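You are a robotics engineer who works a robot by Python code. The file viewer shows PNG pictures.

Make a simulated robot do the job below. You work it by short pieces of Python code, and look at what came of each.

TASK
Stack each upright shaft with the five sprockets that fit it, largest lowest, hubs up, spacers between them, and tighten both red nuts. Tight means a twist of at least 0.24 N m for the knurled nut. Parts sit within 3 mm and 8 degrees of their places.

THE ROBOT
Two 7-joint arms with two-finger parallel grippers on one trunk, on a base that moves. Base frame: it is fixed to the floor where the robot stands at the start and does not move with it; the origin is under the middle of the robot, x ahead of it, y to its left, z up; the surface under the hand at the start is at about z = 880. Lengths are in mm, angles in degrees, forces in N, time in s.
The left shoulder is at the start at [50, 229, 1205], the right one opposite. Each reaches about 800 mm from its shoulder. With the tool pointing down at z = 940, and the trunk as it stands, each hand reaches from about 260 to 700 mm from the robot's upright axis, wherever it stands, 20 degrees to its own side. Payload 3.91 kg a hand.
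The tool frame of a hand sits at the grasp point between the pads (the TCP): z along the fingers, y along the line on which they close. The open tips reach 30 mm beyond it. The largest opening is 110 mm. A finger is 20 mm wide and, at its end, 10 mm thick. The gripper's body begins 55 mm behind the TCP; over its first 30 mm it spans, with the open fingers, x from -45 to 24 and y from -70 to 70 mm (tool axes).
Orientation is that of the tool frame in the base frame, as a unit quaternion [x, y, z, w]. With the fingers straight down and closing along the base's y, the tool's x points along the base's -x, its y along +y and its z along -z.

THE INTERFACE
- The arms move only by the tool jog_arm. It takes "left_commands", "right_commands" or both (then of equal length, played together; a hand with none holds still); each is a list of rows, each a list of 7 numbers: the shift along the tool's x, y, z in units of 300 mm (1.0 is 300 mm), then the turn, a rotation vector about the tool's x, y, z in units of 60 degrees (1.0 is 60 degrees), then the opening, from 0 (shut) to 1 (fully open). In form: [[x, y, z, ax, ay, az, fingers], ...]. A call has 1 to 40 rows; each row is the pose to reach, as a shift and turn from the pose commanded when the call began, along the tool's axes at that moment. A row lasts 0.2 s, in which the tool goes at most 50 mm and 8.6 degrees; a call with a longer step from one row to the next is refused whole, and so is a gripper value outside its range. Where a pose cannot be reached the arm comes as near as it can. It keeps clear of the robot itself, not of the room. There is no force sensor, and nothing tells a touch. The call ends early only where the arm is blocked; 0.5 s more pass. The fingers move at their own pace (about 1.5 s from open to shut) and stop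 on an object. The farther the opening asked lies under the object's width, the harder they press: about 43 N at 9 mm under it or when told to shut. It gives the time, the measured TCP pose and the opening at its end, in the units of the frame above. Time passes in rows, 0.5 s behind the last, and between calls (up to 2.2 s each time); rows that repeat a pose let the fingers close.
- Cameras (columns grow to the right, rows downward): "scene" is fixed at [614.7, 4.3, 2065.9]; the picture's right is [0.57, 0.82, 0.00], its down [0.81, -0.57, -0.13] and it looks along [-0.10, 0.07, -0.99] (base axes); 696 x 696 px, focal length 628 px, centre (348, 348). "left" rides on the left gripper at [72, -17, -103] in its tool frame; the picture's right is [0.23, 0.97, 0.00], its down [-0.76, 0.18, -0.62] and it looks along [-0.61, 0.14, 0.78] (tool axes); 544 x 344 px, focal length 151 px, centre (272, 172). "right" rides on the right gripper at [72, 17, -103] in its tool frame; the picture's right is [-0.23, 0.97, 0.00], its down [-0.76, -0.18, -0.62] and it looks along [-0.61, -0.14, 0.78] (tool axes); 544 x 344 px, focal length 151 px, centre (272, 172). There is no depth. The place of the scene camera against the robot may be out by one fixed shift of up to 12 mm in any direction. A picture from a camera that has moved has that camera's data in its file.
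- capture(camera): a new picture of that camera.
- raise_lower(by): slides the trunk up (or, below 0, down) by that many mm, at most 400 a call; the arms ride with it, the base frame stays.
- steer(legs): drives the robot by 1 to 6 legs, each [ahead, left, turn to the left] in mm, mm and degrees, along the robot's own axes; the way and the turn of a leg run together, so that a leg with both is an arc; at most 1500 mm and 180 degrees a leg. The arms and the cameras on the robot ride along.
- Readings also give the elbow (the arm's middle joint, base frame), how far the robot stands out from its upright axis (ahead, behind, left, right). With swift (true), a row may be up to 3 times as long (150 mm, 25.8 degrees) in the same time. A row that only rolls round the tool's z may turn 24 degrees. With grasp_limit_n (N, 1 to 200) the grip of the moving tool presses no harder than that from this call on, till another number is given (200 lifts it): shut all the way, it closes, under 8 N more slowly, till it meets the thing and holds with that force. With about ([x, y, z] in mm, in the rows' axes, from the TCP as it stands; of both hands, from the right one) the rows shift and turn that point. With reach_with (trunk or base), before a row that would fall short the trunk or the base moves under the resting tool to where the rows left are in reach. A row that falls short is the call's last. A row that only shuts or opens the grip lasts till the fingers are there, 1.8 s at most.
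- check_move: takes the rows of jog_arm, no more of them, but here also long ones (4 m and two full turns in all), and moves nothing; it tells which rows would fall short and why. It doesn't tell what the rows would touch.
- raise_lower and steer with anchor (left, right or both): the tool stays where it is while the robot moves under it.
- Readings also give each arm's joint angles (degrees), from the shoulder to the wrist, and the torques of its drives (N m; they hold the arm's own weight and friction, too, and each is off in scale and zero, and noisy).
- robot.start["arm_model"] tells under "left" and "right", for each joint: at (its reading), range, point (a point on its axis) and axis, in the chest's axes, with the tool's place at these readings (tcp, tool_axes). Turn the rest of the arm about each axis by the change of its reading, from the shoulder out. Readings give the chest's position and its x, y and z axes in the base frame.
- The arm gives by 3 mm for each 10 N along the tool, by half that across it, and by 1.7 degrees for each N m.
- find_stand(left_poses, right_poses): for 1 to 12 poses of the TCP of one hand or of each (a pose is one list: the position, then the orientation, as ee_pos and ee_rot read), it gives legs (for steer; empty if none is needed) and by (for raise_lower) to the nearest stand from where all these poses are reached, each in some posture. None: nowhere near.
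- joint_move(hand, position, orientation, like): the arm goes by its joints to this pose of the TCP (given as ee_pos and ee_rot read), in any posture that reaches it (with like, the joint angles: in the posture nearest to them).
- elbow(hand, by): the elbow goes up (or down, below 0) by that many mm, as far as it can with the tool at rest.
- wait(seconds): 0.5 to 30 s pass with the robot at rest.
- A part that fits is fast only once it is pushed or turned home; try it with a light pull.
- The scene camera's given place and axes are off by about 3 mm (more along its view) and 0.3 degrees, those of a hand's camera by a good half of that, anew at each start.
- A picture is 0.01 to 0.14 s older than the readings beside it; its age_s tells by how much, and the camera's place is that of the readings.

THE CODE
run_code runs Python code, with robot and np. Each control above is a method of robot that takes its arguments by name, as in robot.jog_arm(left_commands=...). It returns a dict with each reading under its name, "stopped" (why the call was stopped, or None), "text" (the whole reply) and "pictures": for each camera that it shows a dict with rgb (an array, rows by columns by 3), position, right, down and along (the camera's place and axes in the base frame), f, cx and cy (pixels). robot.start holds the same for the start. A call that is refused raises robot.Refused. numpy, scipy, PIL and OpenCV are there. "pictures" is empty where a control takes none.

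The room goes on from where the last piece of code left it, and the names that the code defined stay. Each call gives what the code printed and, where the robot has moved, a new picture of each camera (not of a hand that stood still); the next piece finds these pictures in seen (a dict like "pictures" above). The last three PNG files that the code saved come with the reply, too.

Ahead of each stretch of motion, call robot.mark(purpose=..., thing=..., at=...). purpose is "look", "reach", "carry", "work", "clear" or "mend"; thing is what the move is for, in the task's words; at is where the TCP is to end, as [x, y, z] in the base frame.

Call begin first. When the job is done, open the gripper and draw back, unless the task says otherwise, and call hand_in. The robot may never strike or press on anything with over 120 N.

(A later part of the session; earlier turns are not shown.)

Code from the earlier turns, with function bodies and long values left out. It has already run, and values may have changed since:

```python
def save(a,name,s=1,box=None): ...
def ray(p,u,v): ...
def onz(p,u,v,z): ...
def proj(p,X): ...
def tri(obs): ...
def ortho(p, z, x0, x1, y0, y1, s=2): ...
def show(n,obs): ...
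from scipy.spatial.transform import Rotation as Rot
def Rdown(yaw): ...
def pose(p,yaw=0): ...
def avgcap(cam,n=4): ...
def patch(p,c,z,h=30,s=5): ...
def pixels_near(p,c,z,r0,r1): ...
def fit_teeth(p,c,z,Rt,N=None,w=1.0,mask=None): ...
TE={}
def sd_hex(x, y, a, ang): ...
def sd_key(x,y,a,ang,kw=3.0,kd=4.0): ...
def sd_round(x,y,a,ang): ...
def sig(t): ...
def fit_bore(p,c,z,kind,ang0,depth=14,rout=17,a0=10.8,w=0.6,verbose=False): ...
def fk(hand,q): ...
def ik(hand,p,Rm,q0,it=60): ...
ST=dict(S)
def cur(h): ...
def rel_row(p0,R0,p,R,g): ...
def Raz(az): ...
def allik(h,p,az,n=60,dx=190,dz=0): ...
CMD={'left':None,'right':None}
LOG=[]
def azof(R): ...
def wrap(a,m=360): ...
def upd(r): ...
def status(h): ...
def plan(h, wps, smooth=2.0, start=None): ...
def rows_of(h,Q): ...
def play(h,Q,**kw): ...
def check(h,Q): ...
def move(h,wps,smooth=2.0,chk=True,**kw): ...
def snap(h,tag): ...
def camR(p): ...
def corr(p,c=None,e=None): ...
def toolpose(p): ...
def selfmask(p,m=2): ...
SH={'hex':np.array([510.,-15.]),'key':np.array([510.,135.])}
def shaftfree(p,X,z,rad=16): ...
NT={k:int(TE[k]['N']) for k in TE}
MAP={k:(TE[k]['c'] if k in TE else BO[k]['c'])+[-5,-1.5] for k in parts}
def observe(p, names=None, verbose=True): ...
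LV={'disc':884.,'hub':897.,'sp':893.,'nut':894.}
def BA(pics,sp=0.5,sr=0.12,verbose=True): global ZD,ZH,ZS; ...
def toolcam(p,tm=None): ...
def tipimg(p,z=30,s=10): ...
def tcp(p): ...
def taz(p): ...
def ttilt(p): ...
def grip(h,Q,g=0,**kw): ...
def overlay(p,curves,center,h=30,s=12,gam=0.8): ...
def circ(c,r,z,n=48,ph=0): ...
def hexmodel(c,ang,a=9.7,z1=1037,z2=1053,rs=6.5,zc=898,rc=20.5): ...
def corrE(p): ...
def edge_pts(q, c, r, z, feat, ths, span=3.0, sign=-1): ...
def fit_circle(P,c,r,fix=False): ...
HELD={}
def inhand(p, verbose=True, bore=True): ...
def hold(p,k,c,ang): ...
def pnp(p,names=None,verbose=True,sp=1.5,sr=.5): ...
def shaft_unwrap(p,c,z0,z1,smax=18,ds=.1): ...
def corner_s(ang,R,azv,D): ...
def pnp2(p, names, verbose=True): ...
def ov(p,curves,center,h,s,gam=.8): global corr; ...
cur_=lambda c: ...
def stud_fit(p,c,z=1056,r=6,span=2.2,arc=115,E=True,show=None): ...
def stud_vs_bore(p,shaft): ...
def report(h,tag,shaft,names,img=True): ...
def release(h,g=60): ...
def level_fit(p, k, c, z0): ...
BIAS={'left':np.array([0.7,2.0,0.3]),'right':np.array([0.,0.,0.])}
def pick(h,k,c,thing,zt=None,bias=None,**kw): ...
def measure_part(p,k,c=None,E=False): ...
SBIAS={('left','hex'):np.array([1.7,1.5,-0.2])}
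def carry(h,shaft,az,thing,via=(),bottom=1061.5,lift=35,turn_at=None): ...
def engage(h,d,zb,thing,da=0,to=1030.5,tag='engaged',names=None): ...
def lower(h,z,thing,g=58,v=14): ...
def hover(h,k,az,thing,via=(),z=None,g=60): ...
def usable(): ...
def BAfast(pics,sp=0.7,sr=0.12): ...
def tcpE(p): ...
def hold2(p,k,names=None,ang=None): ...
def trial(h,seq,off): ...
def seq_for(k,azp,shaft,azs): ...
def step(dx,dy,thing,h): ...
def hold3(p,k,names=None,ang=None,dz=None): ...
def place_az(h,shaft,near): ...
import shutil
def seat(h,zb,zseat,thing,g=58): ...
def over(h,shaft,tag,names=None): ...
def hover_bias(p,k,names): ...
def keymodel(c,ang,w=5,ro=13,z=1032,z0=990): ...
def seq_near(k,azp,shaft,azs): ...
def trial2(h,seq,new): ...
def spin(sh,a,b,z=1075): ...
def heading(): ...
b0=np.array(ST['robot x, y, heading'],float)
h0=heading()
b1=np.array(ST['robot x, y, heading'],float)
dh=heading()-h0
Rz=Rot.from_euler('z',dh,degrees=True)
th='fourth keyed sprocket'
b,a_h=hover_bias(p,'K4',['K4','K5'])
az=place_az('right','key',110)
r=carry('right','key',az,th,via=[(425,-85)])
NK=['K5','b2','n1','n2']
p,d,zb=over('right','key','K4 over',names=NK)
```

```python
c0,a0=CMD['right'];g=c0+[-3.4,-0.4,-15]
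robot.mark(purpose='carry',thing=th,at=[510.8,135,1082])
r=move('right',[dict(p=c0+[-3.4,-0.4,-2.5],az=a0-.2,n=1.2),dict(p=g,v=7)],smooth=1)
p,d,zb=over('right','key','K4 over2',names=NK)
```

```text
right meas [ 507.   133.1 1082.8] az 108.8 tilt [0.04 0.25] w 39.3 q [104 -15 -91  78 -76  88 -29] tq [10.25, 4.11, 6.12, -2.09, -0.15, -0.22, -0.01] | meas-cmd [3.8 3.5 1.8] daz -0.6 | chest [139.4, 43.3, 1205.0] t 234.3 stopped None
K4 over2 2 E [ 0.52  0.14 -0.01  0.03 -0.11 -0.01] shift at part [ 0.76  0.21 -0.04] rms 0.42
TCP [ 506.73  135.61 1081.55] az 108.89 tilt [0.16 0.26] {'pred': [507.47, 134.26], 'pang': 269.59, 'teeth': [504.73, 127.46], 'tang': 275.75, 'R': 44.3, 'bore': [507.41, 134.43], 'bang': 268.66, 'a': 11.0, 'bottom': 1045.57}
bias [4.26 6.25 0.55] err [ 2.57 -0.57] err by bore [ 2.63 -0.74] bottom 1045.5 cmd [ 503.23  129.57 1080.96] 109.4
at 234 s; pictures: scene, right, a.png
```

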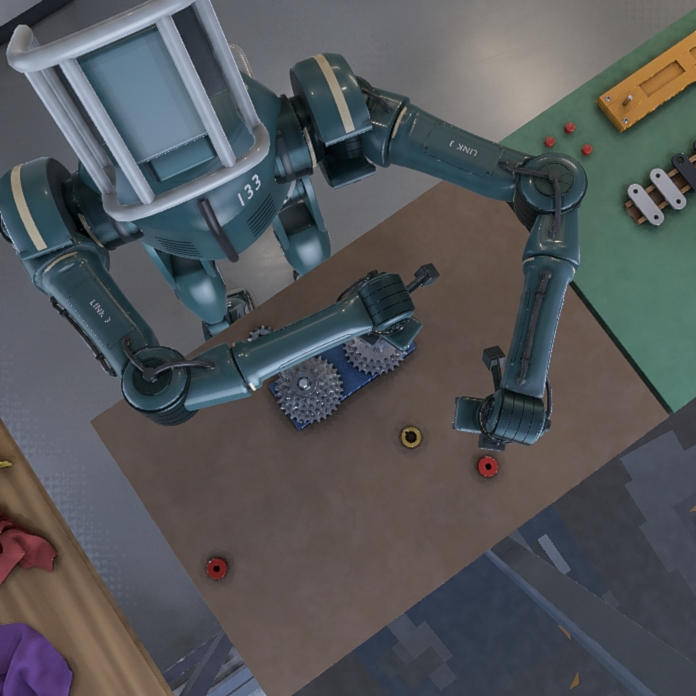

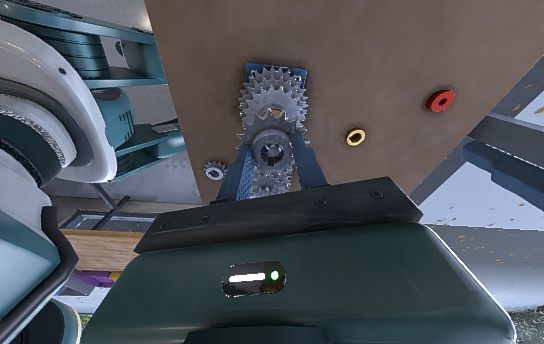

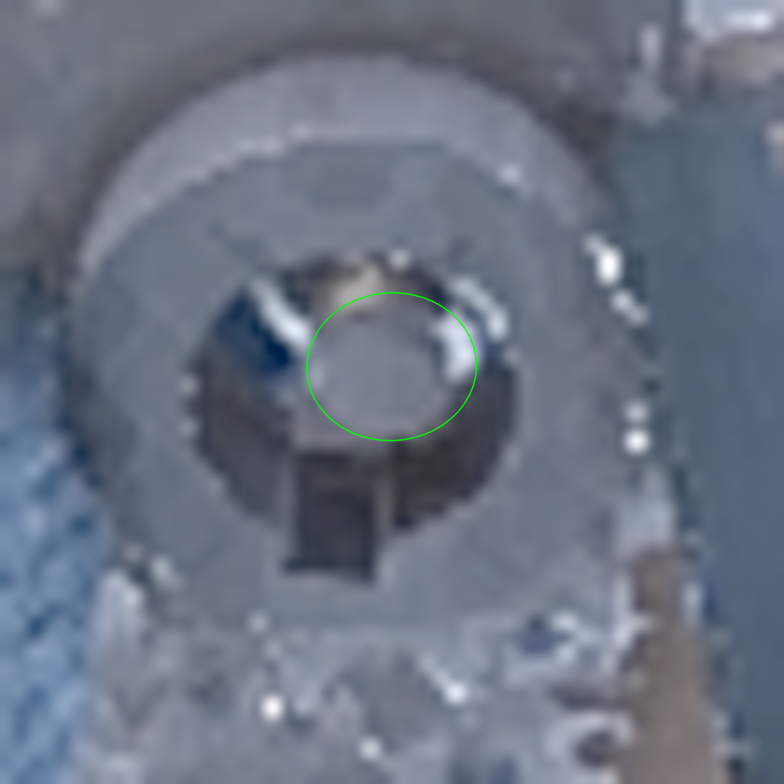

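```python
p,zb=engage('right',np.array([2.35,-0.6]),zb,th,to=1027,da=0.3,names=NK)
if zb<1030:
    p=seat('right',zb,993.2,th,g=58)
    try: pnp2(p,NK)
    except Exception: print('no pnp')
c=SH['key']
save(ov(p,[(circ(c,20,1010.7),(255,255,0)),(circ(c,37.5,998),(0,255,0))],np.r_[c,1005],55,8,.7),'a.png')
```

```text
right meas [ 510.7  133.  1063.8] az 109.5 tilt [0.13 0.19] w 39.3 q [103 -15 -93  79 -77  86 -29] tq [10.16, 2.51, 6.43, -1.86, -0.03, -0.06, -0.01] | meas-cmd [5.1 4.  1.4] daz -0.2 | chest [139.4, 43.4, 1205.0] t 236.0 stopped None
K4 engaged 2 E [ 0.48  0.41 -0.35  0.09 -0.02  0.02] shift at part [ 0.55  0.63 -0.47] rms 0.54
bottom 1028.2 (asked 1027.0) bias [4.3  5.02 1.71]
right meas [ 509.5  133.3 1030.6] az 109.4 tilt [0.23 0.12] w 39.3 q [100 -16 -96  80 -80  83 -29] tq [10.91, 1.01, 6.73, -1.11, 0.3, -0.43, -0.04] | meas-cmd [3.9 4.3 2.7] daz -0.3 | chest [139.5, 43.2, 1205.0] t 237.5 stopped None
right meas [ 509.3  133.9 1030.7] az 109.4 tilt [0.23 0.12] w 58.1 q [100 -16 -96  80 -80  83 -29] tq [9.96, 1.98, 5.37, -1.98, -0.16, -0.13, 0.01] | meas-cmd [3.7 4.9 2.8] daz -0.3 | chest [139.3, 43.3, 1205.0] t 238.0 stopped None
K4 released 2 E [ 0.71 -0.58  0.31 -0.13 -0.16 -0.12] shift at part [ 0.94 -0.9   0.5 ] rms 0.61
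at 238 s; pictures: scene, right, a.png
```

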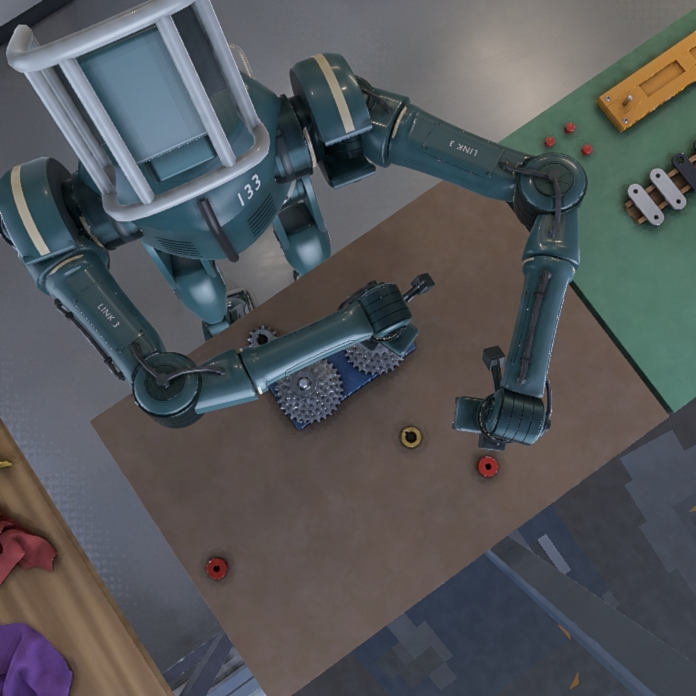

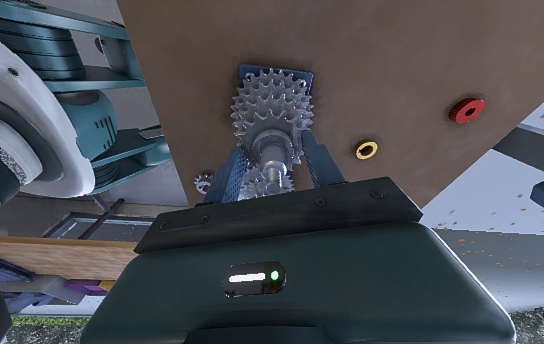

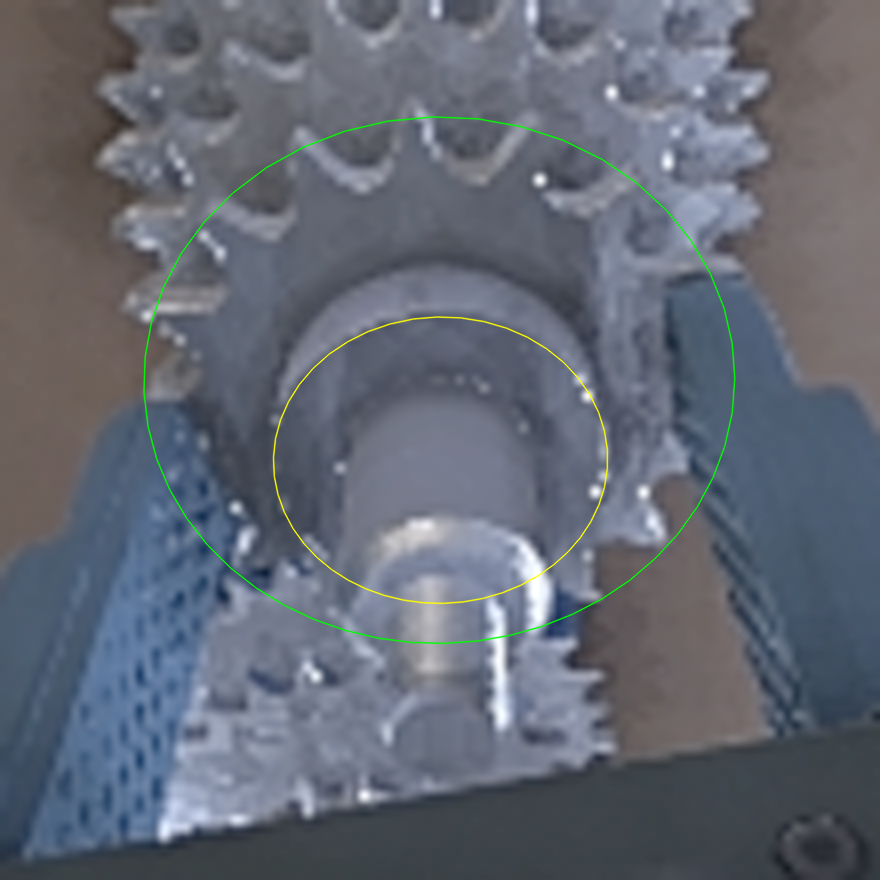

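```python
BIAS['right']=np.array([3.3,5.3,0.8])
m=MAP['K5']
pR,c,a=hover('right','K5',80,'smallest keyed sprocket',via=[dict(z=1100),dict(p=(m[0]+6,m[1]+10,1092),az=82),dict(p=(m[0]-3,m[1]-5,1050),az=80)],g=58)
bR,aR=hover_bias(pR,'K5',['K5'])
shutil.copy('a.png','b.png')
th='keyed spacer'
BIAS['left']=np.array([2.8,1.5,-1.0])
p,c,a=hover('left','b2',137,th,g=58)
b,a_h=hover_bias(p,'b2',['b2','n1','n2'])
```

```text
right meas [381.9 -35.7 951.6] az 79.9 tilt [0.35 0.29] w 58.1 q [  97   15 -109  129  -96   72   21] tq [9.73, 0.82, 4.73, -0.24, -0.19, -0.19, 0.02] | meas-cmd [1.8 6.3 1.6] daz -0.1 | chest [139.2, 43.3, 1204.6] t 241.1 stopped None
TCP-cmd [3.18 7.18 1.77] az 79.98
K5 centre [383.78 -37.52] -map [ 0.41 -0.79] ang 175.4 (map 175.2, bore 176.6) bore c [383.73 -37.76] a 10.99 R 26.18
K5 hover 2 E [-0.32  0.57 -0.41  0.03  0.04 -0.03] shift at part [-0.44  0.65 -0.43] rms 0.55
K5 centre [383.39 -36.69] -map [0.01 0.05] ang 175.3 (map 175.2, bore 176.5) bore c [383.35 -36.91] a 10.96 R 26.11
bias [2.75 7.76 1.26]
left meas [693.4  85.7 943.4] az 137.3 tilt [0.04 0.11] w 57.3 q [  91   32 -105   82   93  -76   20] tq [14.99, 0.25, 4.63, -0.51, -0.01, -0.05, -0.1] | meas-cmd [ 3.6 -0.7 -1.6] daz 0.3 | chest [140.7, 42.1, 1205.3] t 243.5 stopped None
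TCP-cmd [ 6.83 -0.2  -0.12] az 137.18
b2 centre [693.61  86.9 ] -map [ 1.   -0.95] ang 188.6 (map 193.5, bore 188.6) bore c [693.61  86.9 ] a 10.79 
b2 hover 2 E [-0.39  0.55 -0.65  0.05  0.11  0.03] shift at part [-0.62  0.69 -0.8 ] rms 0.38
b2 centre [692.62  87.78] -map [ 0.01 -0.07] ang 188.7 (map 193.5, bore 188.7) bore c [692.62  87.78] a 10.73 
bias [ 6.25  0.54 -1.15]
at 244 s; pictures: scene, right, left, b.png, a.png
```

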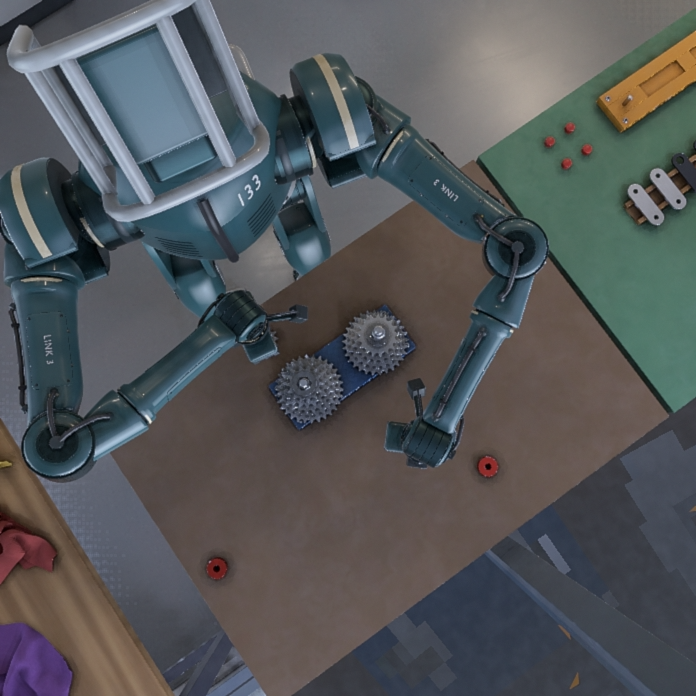

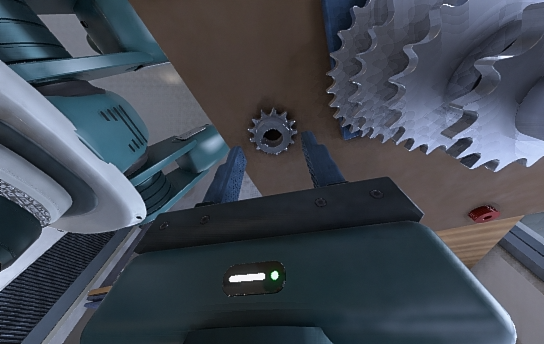

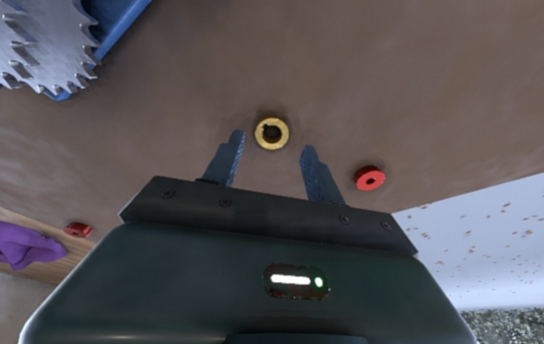

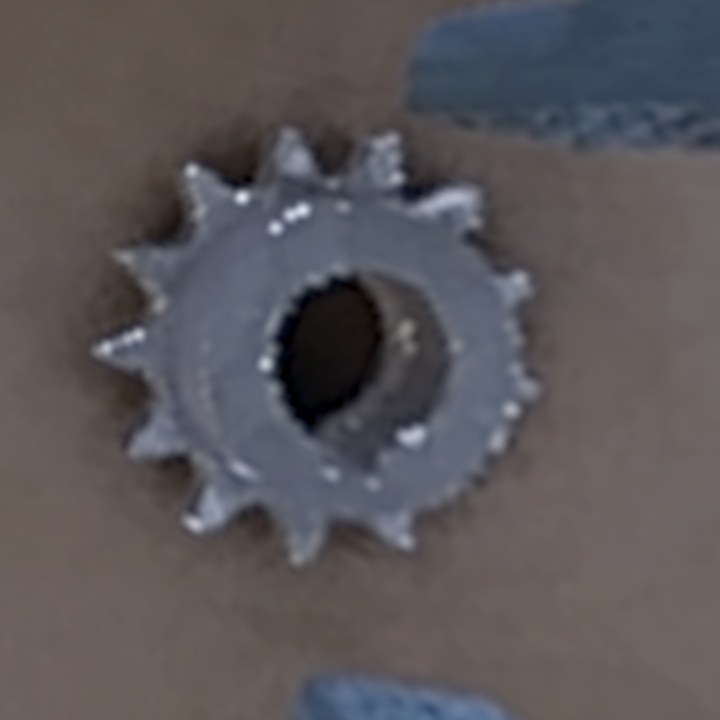

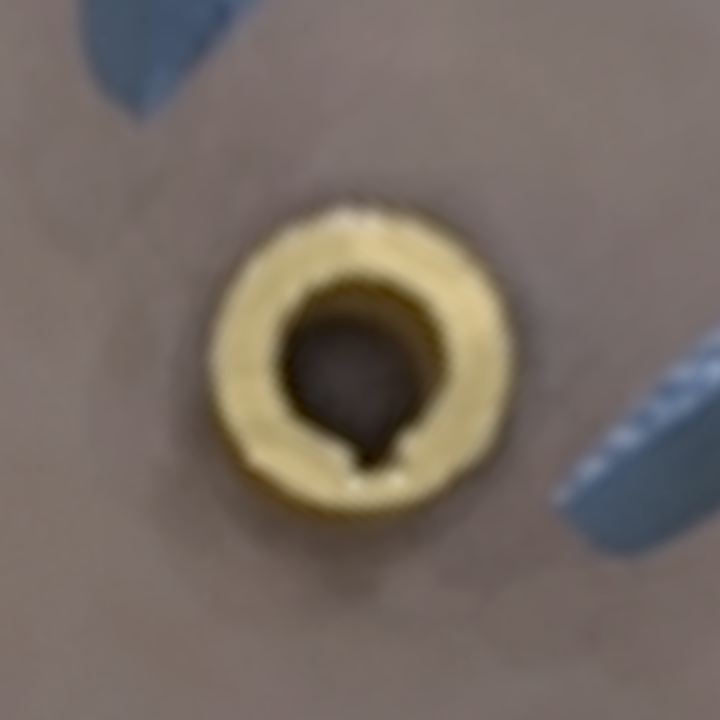

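```python
th='keyed spacer'
p=pick('left','b2',MAP['b2'],th,bias=np.array([4.8,1.0,-1.1]))
hold3(p,'b2',['n1'])
print(HELD['left'])
im=patch(corrE(p),MAP['b2'],LV['sp'],30,14);save((255*(im/255.)**.7).astype(np.uint8),'a.png')
```

```text
left meas [691.8  86.2 912.6] az 137.3 tilt [0.04 0.11] w 34.5 q [  88   32 -106   81   91  -74   20] tq [14.97, -0.01, 4.47, -0.24, 0.0, -0.05, -0.07] | meas-cmd [ 4.  -0.7 -1.3] daz 0.3 | chest [140.7, 42.1, 1205.3] t 245.4 stopped None
TCP [692.94  87.86 912.8 ] -cmd [ 5.13  1.01 -1.1 ] az 137.41
no pnp
z estimates [912.8 912.6]
b2 centre [692.45  88.44] -map [-0.16  0.59] ang 190.8 (map 193.5, bore 190.8) bore c [692.45  88.44] a 10.90 
held b2 off [ 7.2e-01 -2.0e-02  2.8e+01] z0 912.74 bias [ 5.13  1.01 -1.16] daz 0.41
{'k': 'b2', 'z0': np.float64(912.7355621482794), 'az0': np.float64(137.40666194035646), 'off': array([ 7.15536871e-01, -2.25092888e-02,  2.80012243e+01]), 'ang': np.float64(190.81407555267506), 'daz': np.float64(0.4066619403564573)}
at 245 s; pictures: scene, left, a.png
```

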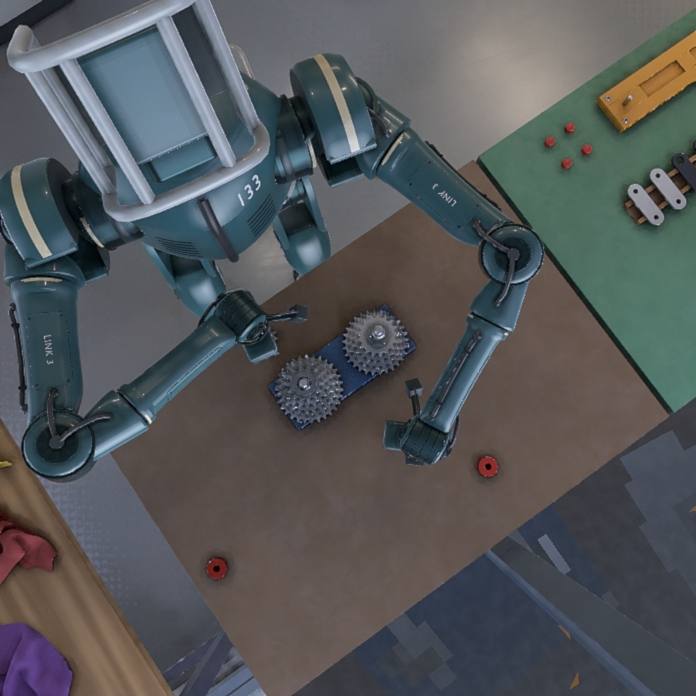

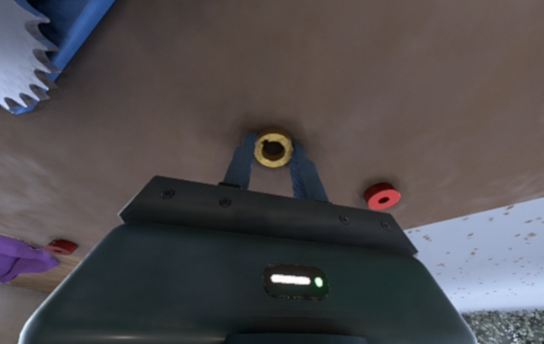

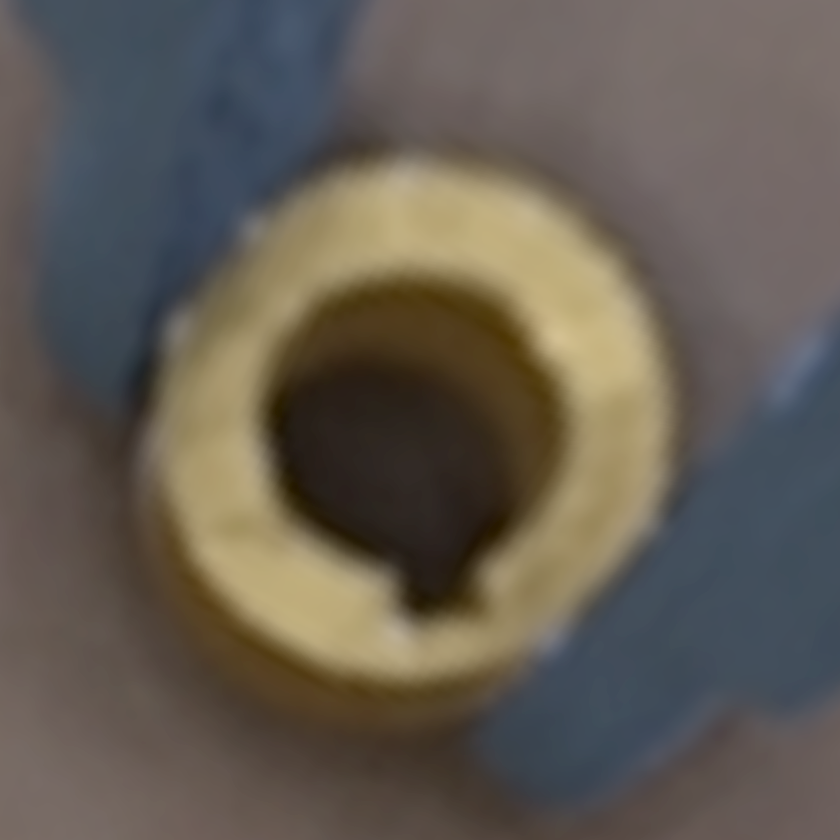

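```python
HELD['left']['ang']=190.1; HELD['left']['daz']=0.3
SBIAS['left','key']=np.array([4.0,1.3,-0.7])
az=place_az('left','key',218);print(az)
carry('left','key',az,th,via=[(640,100)],lift=40)
try:
    p,d,zb=over('left','key','b2 over',names=['K5','n1','n2'])
except Exception as e:
    print('pnp failed',e);p=LOG[-1];p['E']=np.zeros(6);o=inhand(p)
print(stud_fit(p,SH['key'],E=False))
```

```text
217.00666194035645
left meas [ 509.8  133.8 1092.5] az -142.4 tilt [0.11 0.4 ] w 34.5 q [ 115   51 -101  128  107  -87  126] tq [9.73, -2.94, 4.02, -1.64, -0.08, 0.03, -0.05] | meas-cmd [ 2.4  0.8 -1.8] daz 0.6 | chest [139.3, 43.5, 1204.8] t 248.9 stopped None
pnp failed operands could not be broadcast together with shapes (0,) (3,) 
TCP [ 511.14  134.65 1091.61] az -142.46 tilt [0.14 0.26] {'pred': [510.65, 134.33], 'pang': 270.24, 'bore': [510.96, 133.98], 'bang': 285.93, 'a': 11.33, 'bottom': 1059.56}
(array([511.23398247, 134.09276315,   7.20059132]), np.float64(0.2065361940580346))
at 249 s; pictures: scene, left
```

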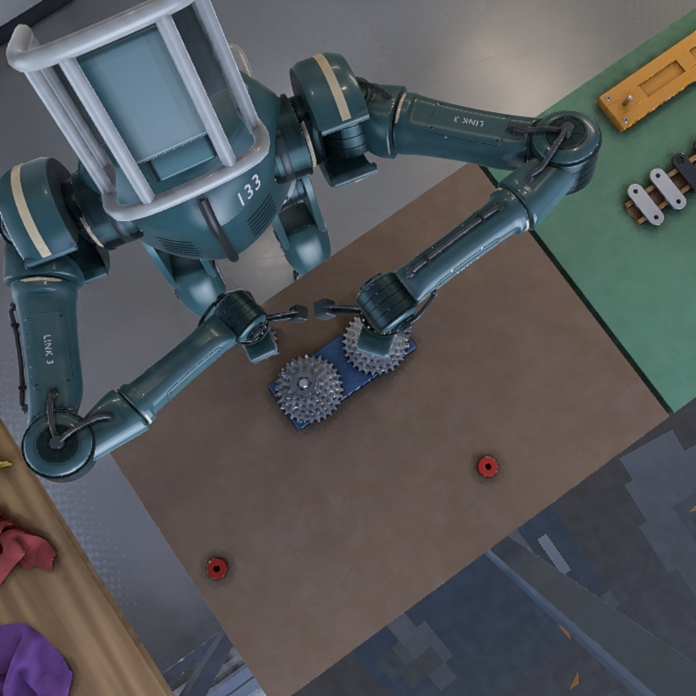

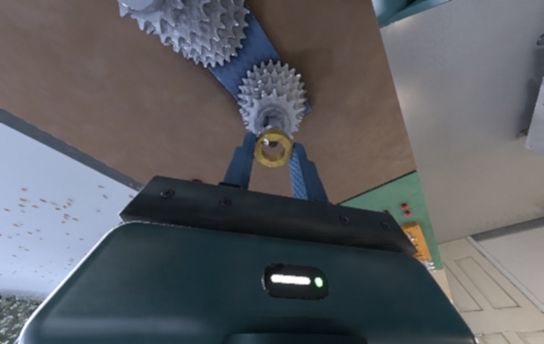

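```python
o=inhand(p)
save(ov(p,[(circ(SH['key'],6,1056.5),(0,255,0)),(circ(o['pred'],10.8,o['bottom']+11.6),(255,0,0))],np.r_[SH['key'],1060],28,14,.7),'a.png')
save(p['rgb'],'b.png',8,(220,50,330,180))
print([ (i,l['tag']) for i,l in enumerate(LOG) if 'over' in l['tag']])
```

```text
TCP [ 511.14  134.65 1091.61] az -142.46 tilt [0.14 0.26] {'pred': [510.65, 134.33], 'pang': 270.24, 'bore': [510.96, 133.98], 'bang': 285.93, 'a': 11.33, 'bottom': 1059.56}
[(3, 'H1 hover'), (7, 'H1 over'), (20, 'd1 hover'), (22, 'd1 over'), (26, 'H2 hover'), (28, 'H2 over'), (31, 'd4 hover'), (33, 'd4 over'), (39, 'H3 hover'), (41, 'H3 over'), (44, 'b3 hover'), (45, 'd2 hover'), (47, 'd2 over'), (50, 'H4 hover'), (52, 'H4 over'), (55, 'd3 hover'), (57, 'd3 over'), (60, 'H5 hover'), (62, 'H5 over'), (65, 'K1 hover'), (67, 'K1 over'), (70, 'b1 hover'), (71, 'b3 hover2'), (73, 'b3 over'), (76, 'K2 hover'), (78, 'K2 over'), (81, 'K3 hover'), (82, 'b1 hover2'), (84, 'b1 over'), (87, 'K3 hover2'), (89, 'K3 over'), (92, 'b4 hover'), (94, 'b4 over'), (99, 'K4 hover'), (101, 'K4 over'), (102, 'K4 over2'), (105, 'K5 hover'), (106, 'b2 hover'), (108, 'b2 over')]
at 249 s; pictures: a.png, b.png
```

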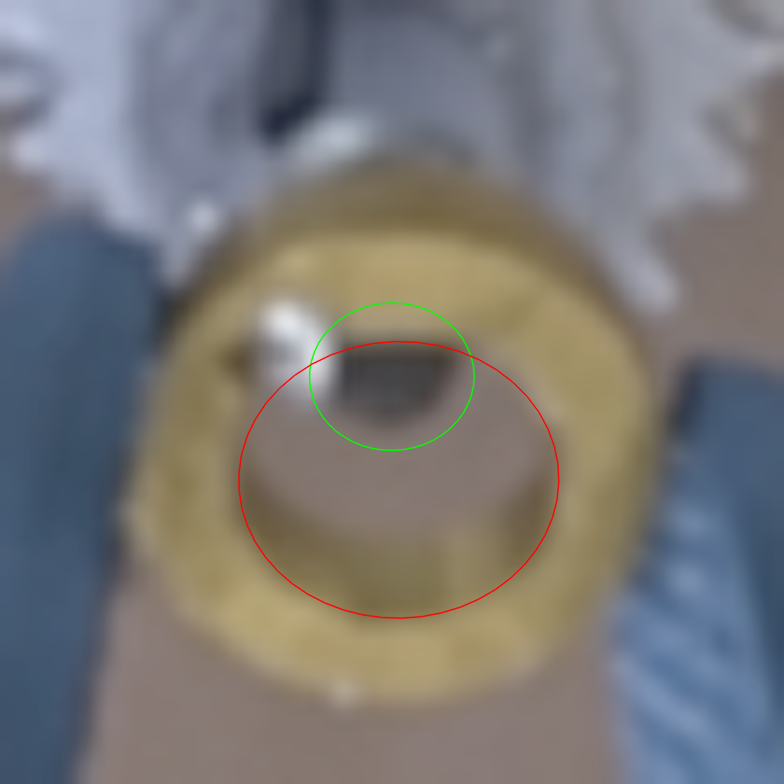

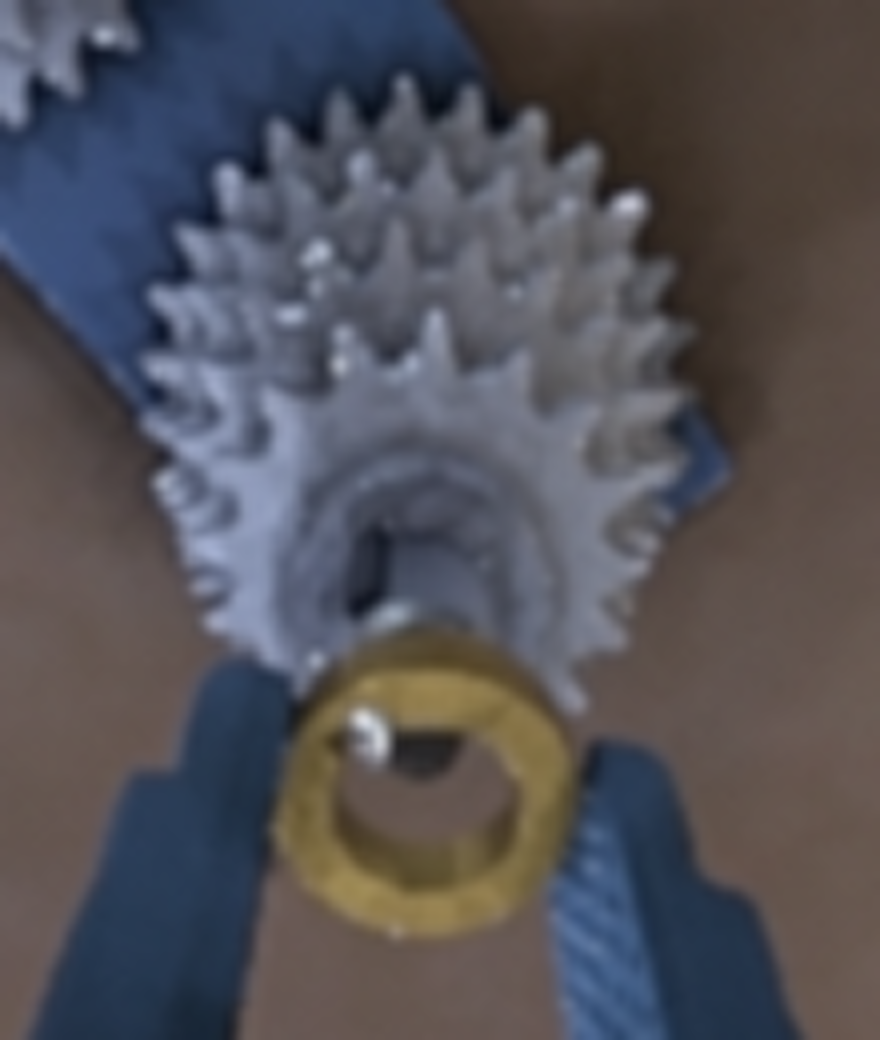

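```python
q=corr(p);M=selfmask(p,1.5)
for k,z,c in [('K4',998.3,SH['key']),('K1',908.3,SH['key'])]:
    cc=np.array(c)
    for i in range(3):
        t=fit_teeth(q,cc,z,TE[k]['R']+3,N=NT[k],w=1,mask=lambda U,V,X:M[V,U]);cc=t['c']
    print(k,np.round(cc-c,2),'R',round(t['R'],2),TE[k]['R'])
ims=[]
for i in [73,84,94,108]:
    pp=LOG[i];q=corrE(pp);T,R=tcpE(pp);print(pp['tag'],np.round(T,2),np.round(pp['ee'][0],2),round(taz(pp),1),pp['cmd'])
    ims.append(np.array(ov(pp,[(circ(SH['key'],6,1056.5),(0,255,0))],np.r_[SH['key'],1060],24,10,.7)))
save(np.vstack([np.hstack(ims[:2]),np.hstack(ims[2:])]),'a.png')
```

```text
K4 [-0.29 -0.58] R 34.1 34.323931205883824
K1 [-0.51 -1.06] R 58.4 58.36514464338701
b3 over [ 511.07  135.91 1095.44] [ 511.2  134.3 1096.6] 103.6 (array([ 509.30537318,  131.32118722, 1092.03939694]), np.float64(103.80000000000001))
b1 over [ 509.9   133.62 1095.89] [ 508.9  132.2 1095.1] -129.5 (array([ 509.6549292 ,  131.97629977, 1095.02383675]), np.float64(230.512049666021))
b4 over [ 510.57  134.5  1093.69] [ 510.7  133.2 1095.5] 99.7 (array([ 509.07617033,  129.75136528, 1091.85921859]), np.float64(100.08121124000729))
b2 over [ 511.14  134.65 1091.61] [ 509.8  133.8 1092.5] -142.5 (array([ 507.35785456,  133.04866242, 1094.33556215]), np.float64(217.00666194035645))
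at 249 s; pictures: a.png
```

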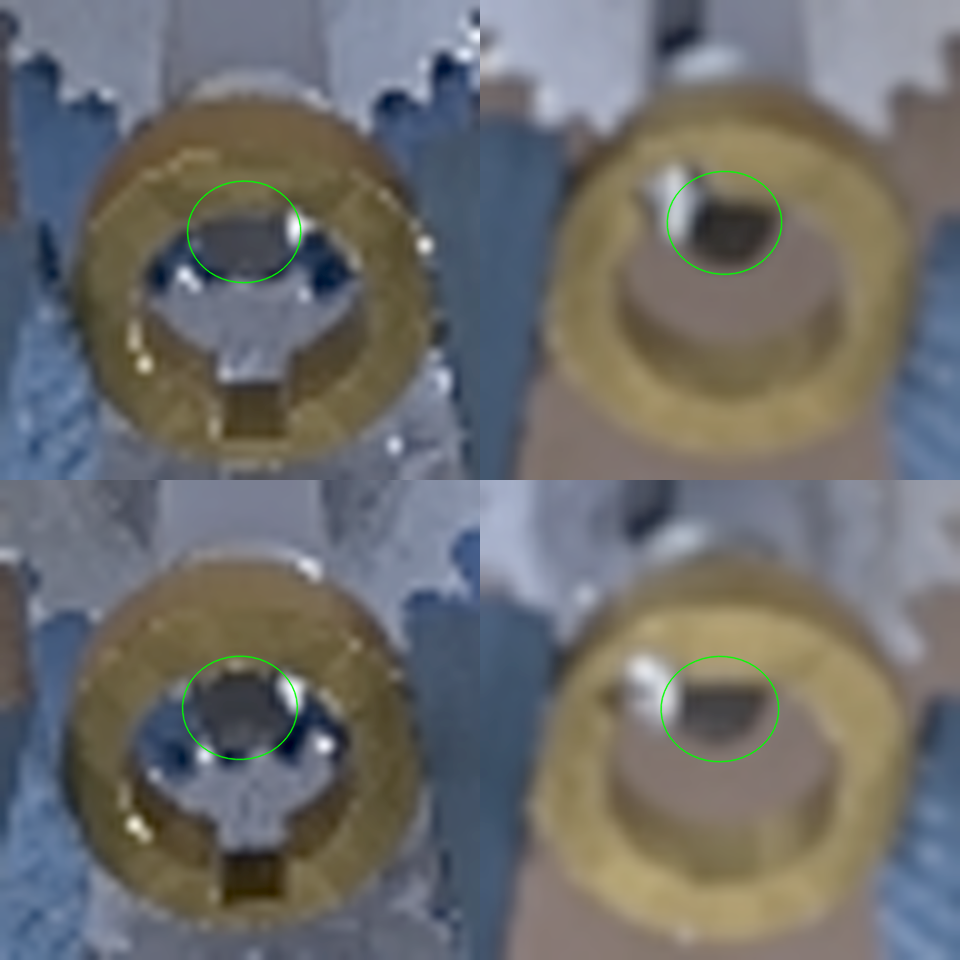

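```python
_pnp2=pnp2
def pnp2(p,names,verbose=True):
    try: return _pnp2(p,names,verbose)
    except Exception as e:
        print('no landmarks');p['E']=np.zeros(6);return np.zeros(3)
p,zb2=engage('left',np.array([-0.2,-0.6]),1060.2,th,da=-0.2,to=1027,names=['K5','n1','n2'])
save(p['rgb'],'b.png',8,(220,70,330,190))
```

```text
left meas [ 511.   131.3 1059.1] az -142.9 tilt [0.14 0.29] w 34.5 q [ 111   51 -104  129  102  -84  127] tq [9.72, -1.66, 3.95, -0.75, -0.02, 0.06, -0.01] | meas-cmd [ 3.8 -1.1 -2. ] daz 0.3 | chest [139.4, 43.4, 1204.8] t 250.9 stopped None
no landmarks
bottom 1026.9 (asked 1027.0) bias [ 3.6   1.55 -2.15]
at 251 s; pictures: scene, left, b.png
```

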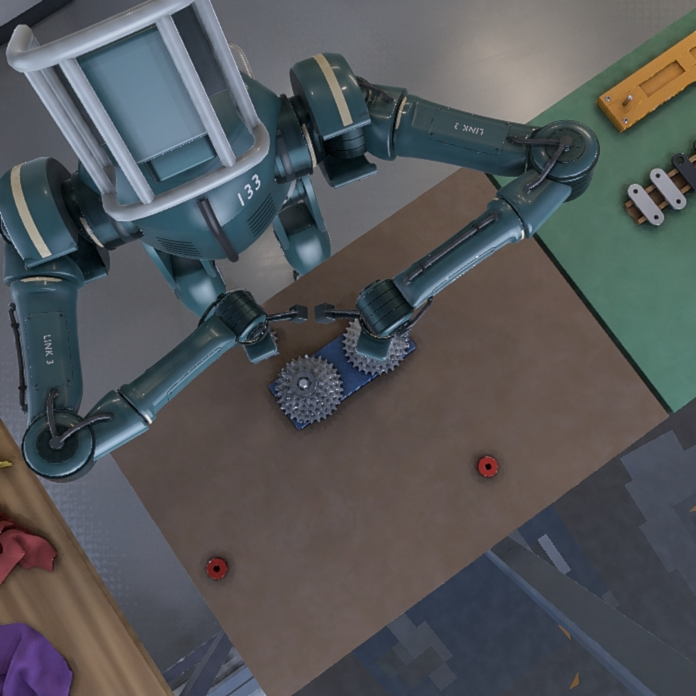

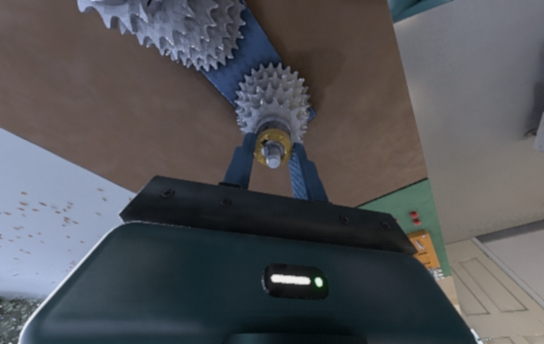

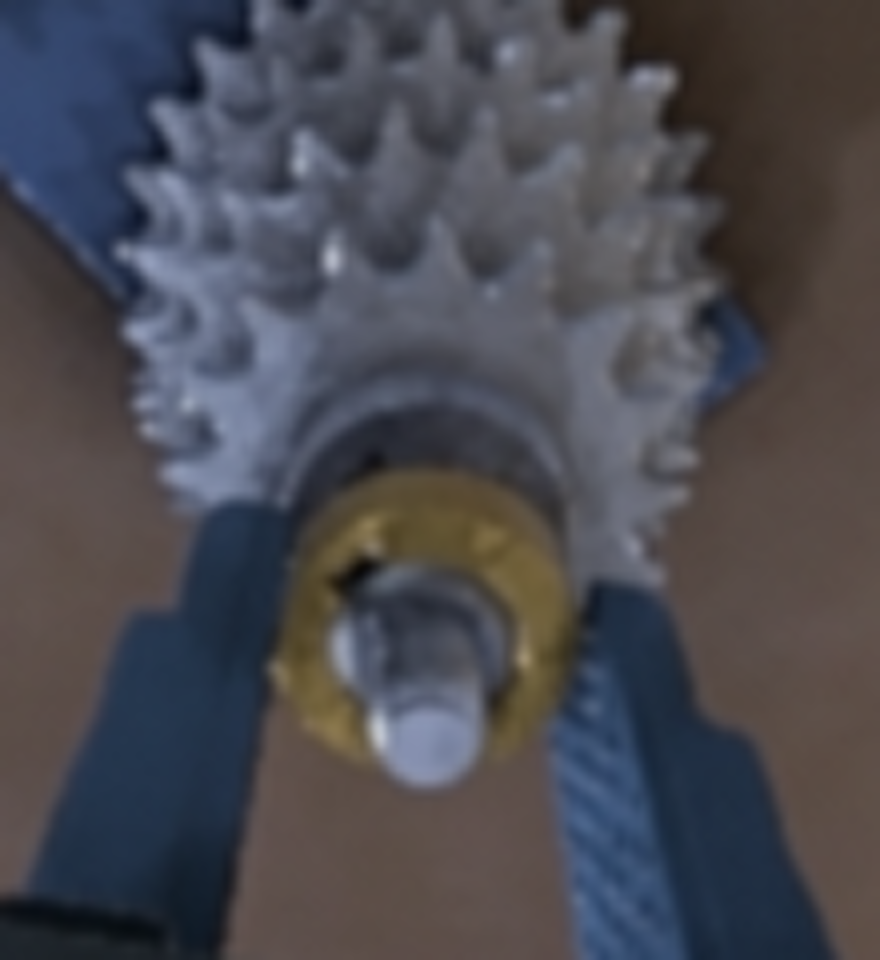

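```python
p=seat('left',1027.0,1010.7,th,g=58)
save(p['rgb'],'b.png',8,(220,70,330,190))
print(MAP['n1'],MAP['n2'],LV)
```

```text
left meas [ 509.7  131.6 1043.9] az -142.9 tilt [0.14 0.29] w 34.5 q [ 109   51 -105  130   99  -83  127] tq [9.71, -2.52, 4.04, -0.36, 0.09, 0.13, -0.01] | meas-cmd [ 2.5 -0.8 -1.3] daz 0.3 | chest [139.4, 43.4, 1204.8] t 251.9 stopped None
left meas [ 509.6  131.5 1043.8] az -142.9 tilt [0.14 0.29] w 57.6 q [ 109   51 -105  130   99  -83  127] tq [10.14, -1.77, 4.05, -0.87, -0.02, -0.02, -0.06] | meas-cmd [ 2.4 -0.9 -1.4] daz 0.3 | chest [139.3, 43.4, 1204.8] t 252.6 stopped None
[816.04941069 171.06487132] [ 681.0387297  -337.11085651] {'disc': np.float64(885.6837355142529), 'hub': np.float64(898.1251591130442), 'sp': np.float64(892.218087367408), 'nut': np.float64(895.0119161824247)}
at 253 s; pictures: scene, left, b.png
```

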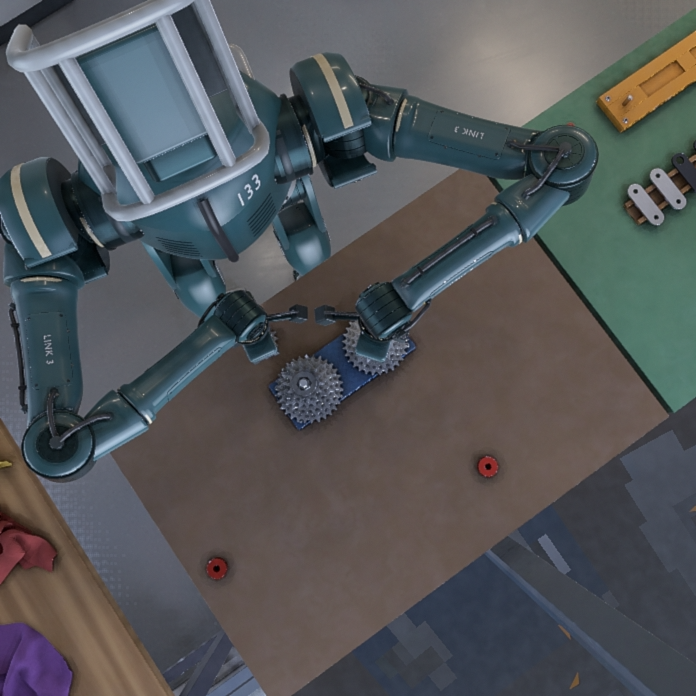

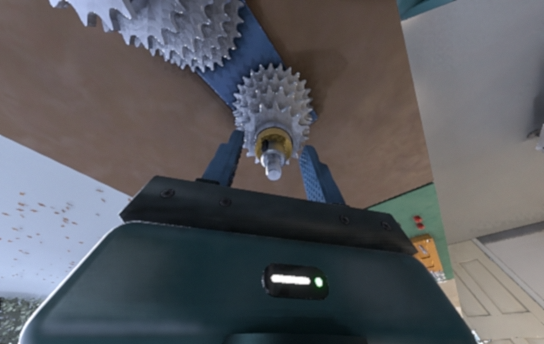

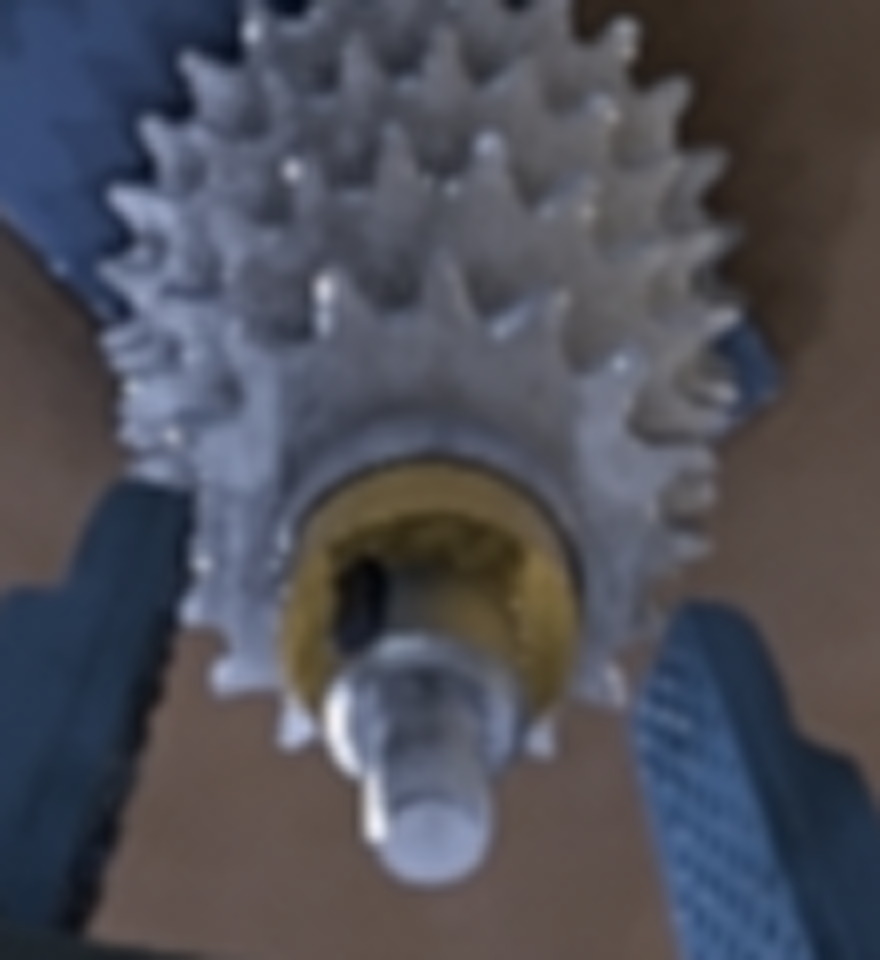

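```python
c0,a0=CMD['left'];BIAS['left']=np.array([3.5,1.2,-1.2])
p,c,a=hover('left','n1',217,'red nut',via=[dict(z=1098,v=30),dict(p=(600,146,1092))],z=945,g=60)
```

```text
left meas [816.2 171.6 943.4] az -142.4 tilt [0. 0.] w 59.4 q [  87   25 -103   42   99  -79   67] tq [17.96, 0.07, 3.13, -0.61, -0.05, -0.08, 0.02] | meas-cmd [ 3.7  1.7 -1.6] daz 0.6 | chest [140.1, 43.4, 1207.4] t 256.0 stopped None
TCP-cmd [ 4.4   3.37 -1.96] az -142.38
n1 centre [816.11 170.35] -map [ 0.06 -0.72] ang 0.0 (map 0.0, bore 0.0) bore c [816.11 170.35] a 5.87
at 256 s; pictures: scene, left, a.png
```

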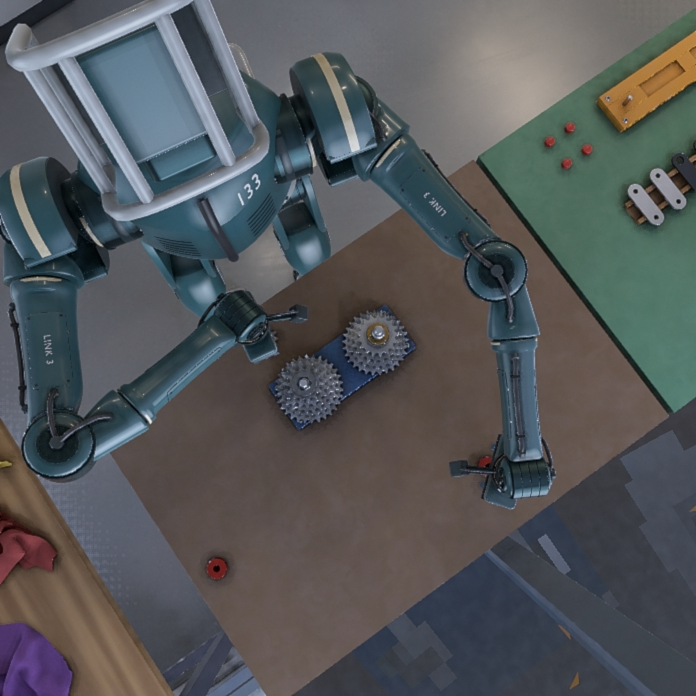

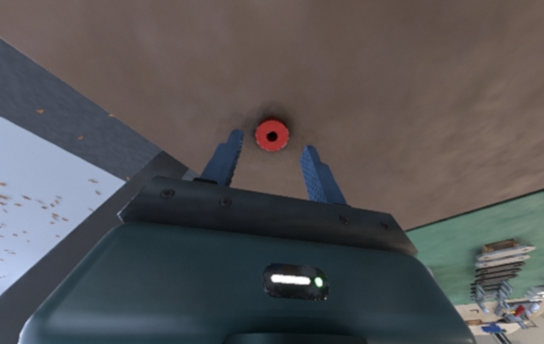

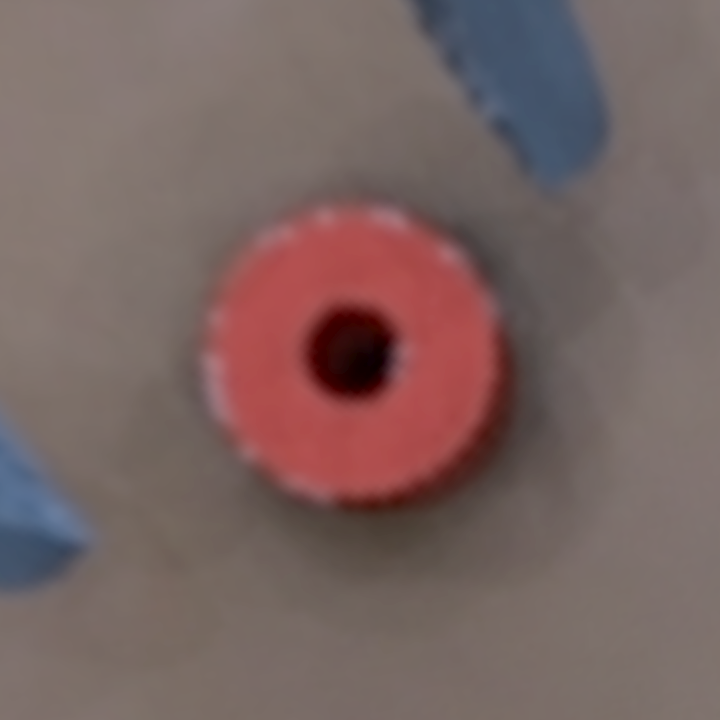

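```python
pL_n1=p
th='smallest keyed sprocket'
p=pick('right','K5',MAP['K5'],th,bias=np.array([3.0,6.8,1.2]))
hold3(p,'K5',['n1','n2'])
print(HELD['right'])
im=patch(corrE(p),MAP['K5'],LV['hub'],35,12);save((255*(im/255.)**.7).astype(np.uint8),'a.png')
```

```text
right meas [384.2 -37.5 917.9] az 79.8 tilt [0.34 0.13] w 38.7 q [  93   14 -114  127 -103   70   22] tq [9.07, -0.19, 4.36, 0.46, -0.37, -0.18, 0.05] | meas-cmd [3.8 6.  1.1] daz -0.2 | chest [140.1, 43.4, 1207.4] t 258.2 stopped None
TCP [385.8  -36.78 916.6 ] -cmd [ 5.42  6.76 -0.18] az 79.74
no landmarks
z estimates [916.6 917.4 915.5]
K5 centre [385.96 -36.42] -map [2.59 0.32] ang 175.0 (map 175.2, bore 176.2) bore c [385.68 -36.85] a 11.13 R 25.93
held K5 off [ 0.29 -0.09 28.  ] z0 916.49 bias [ 5.42  6.76 -0.3 ] daz -0.26
{'k': 'K5', 'z0': np.float64(916.4868273411901), 'az0': np.float64(79.73627319467556), 'off': array([ 0.28751841, -0.08573683, 28.00122863]), 'ang': np.float64(174.97094039224015), 'daz': np.float64(-0.2637268053244384)}
at 258 s; pictures: scene, right, a.png
```

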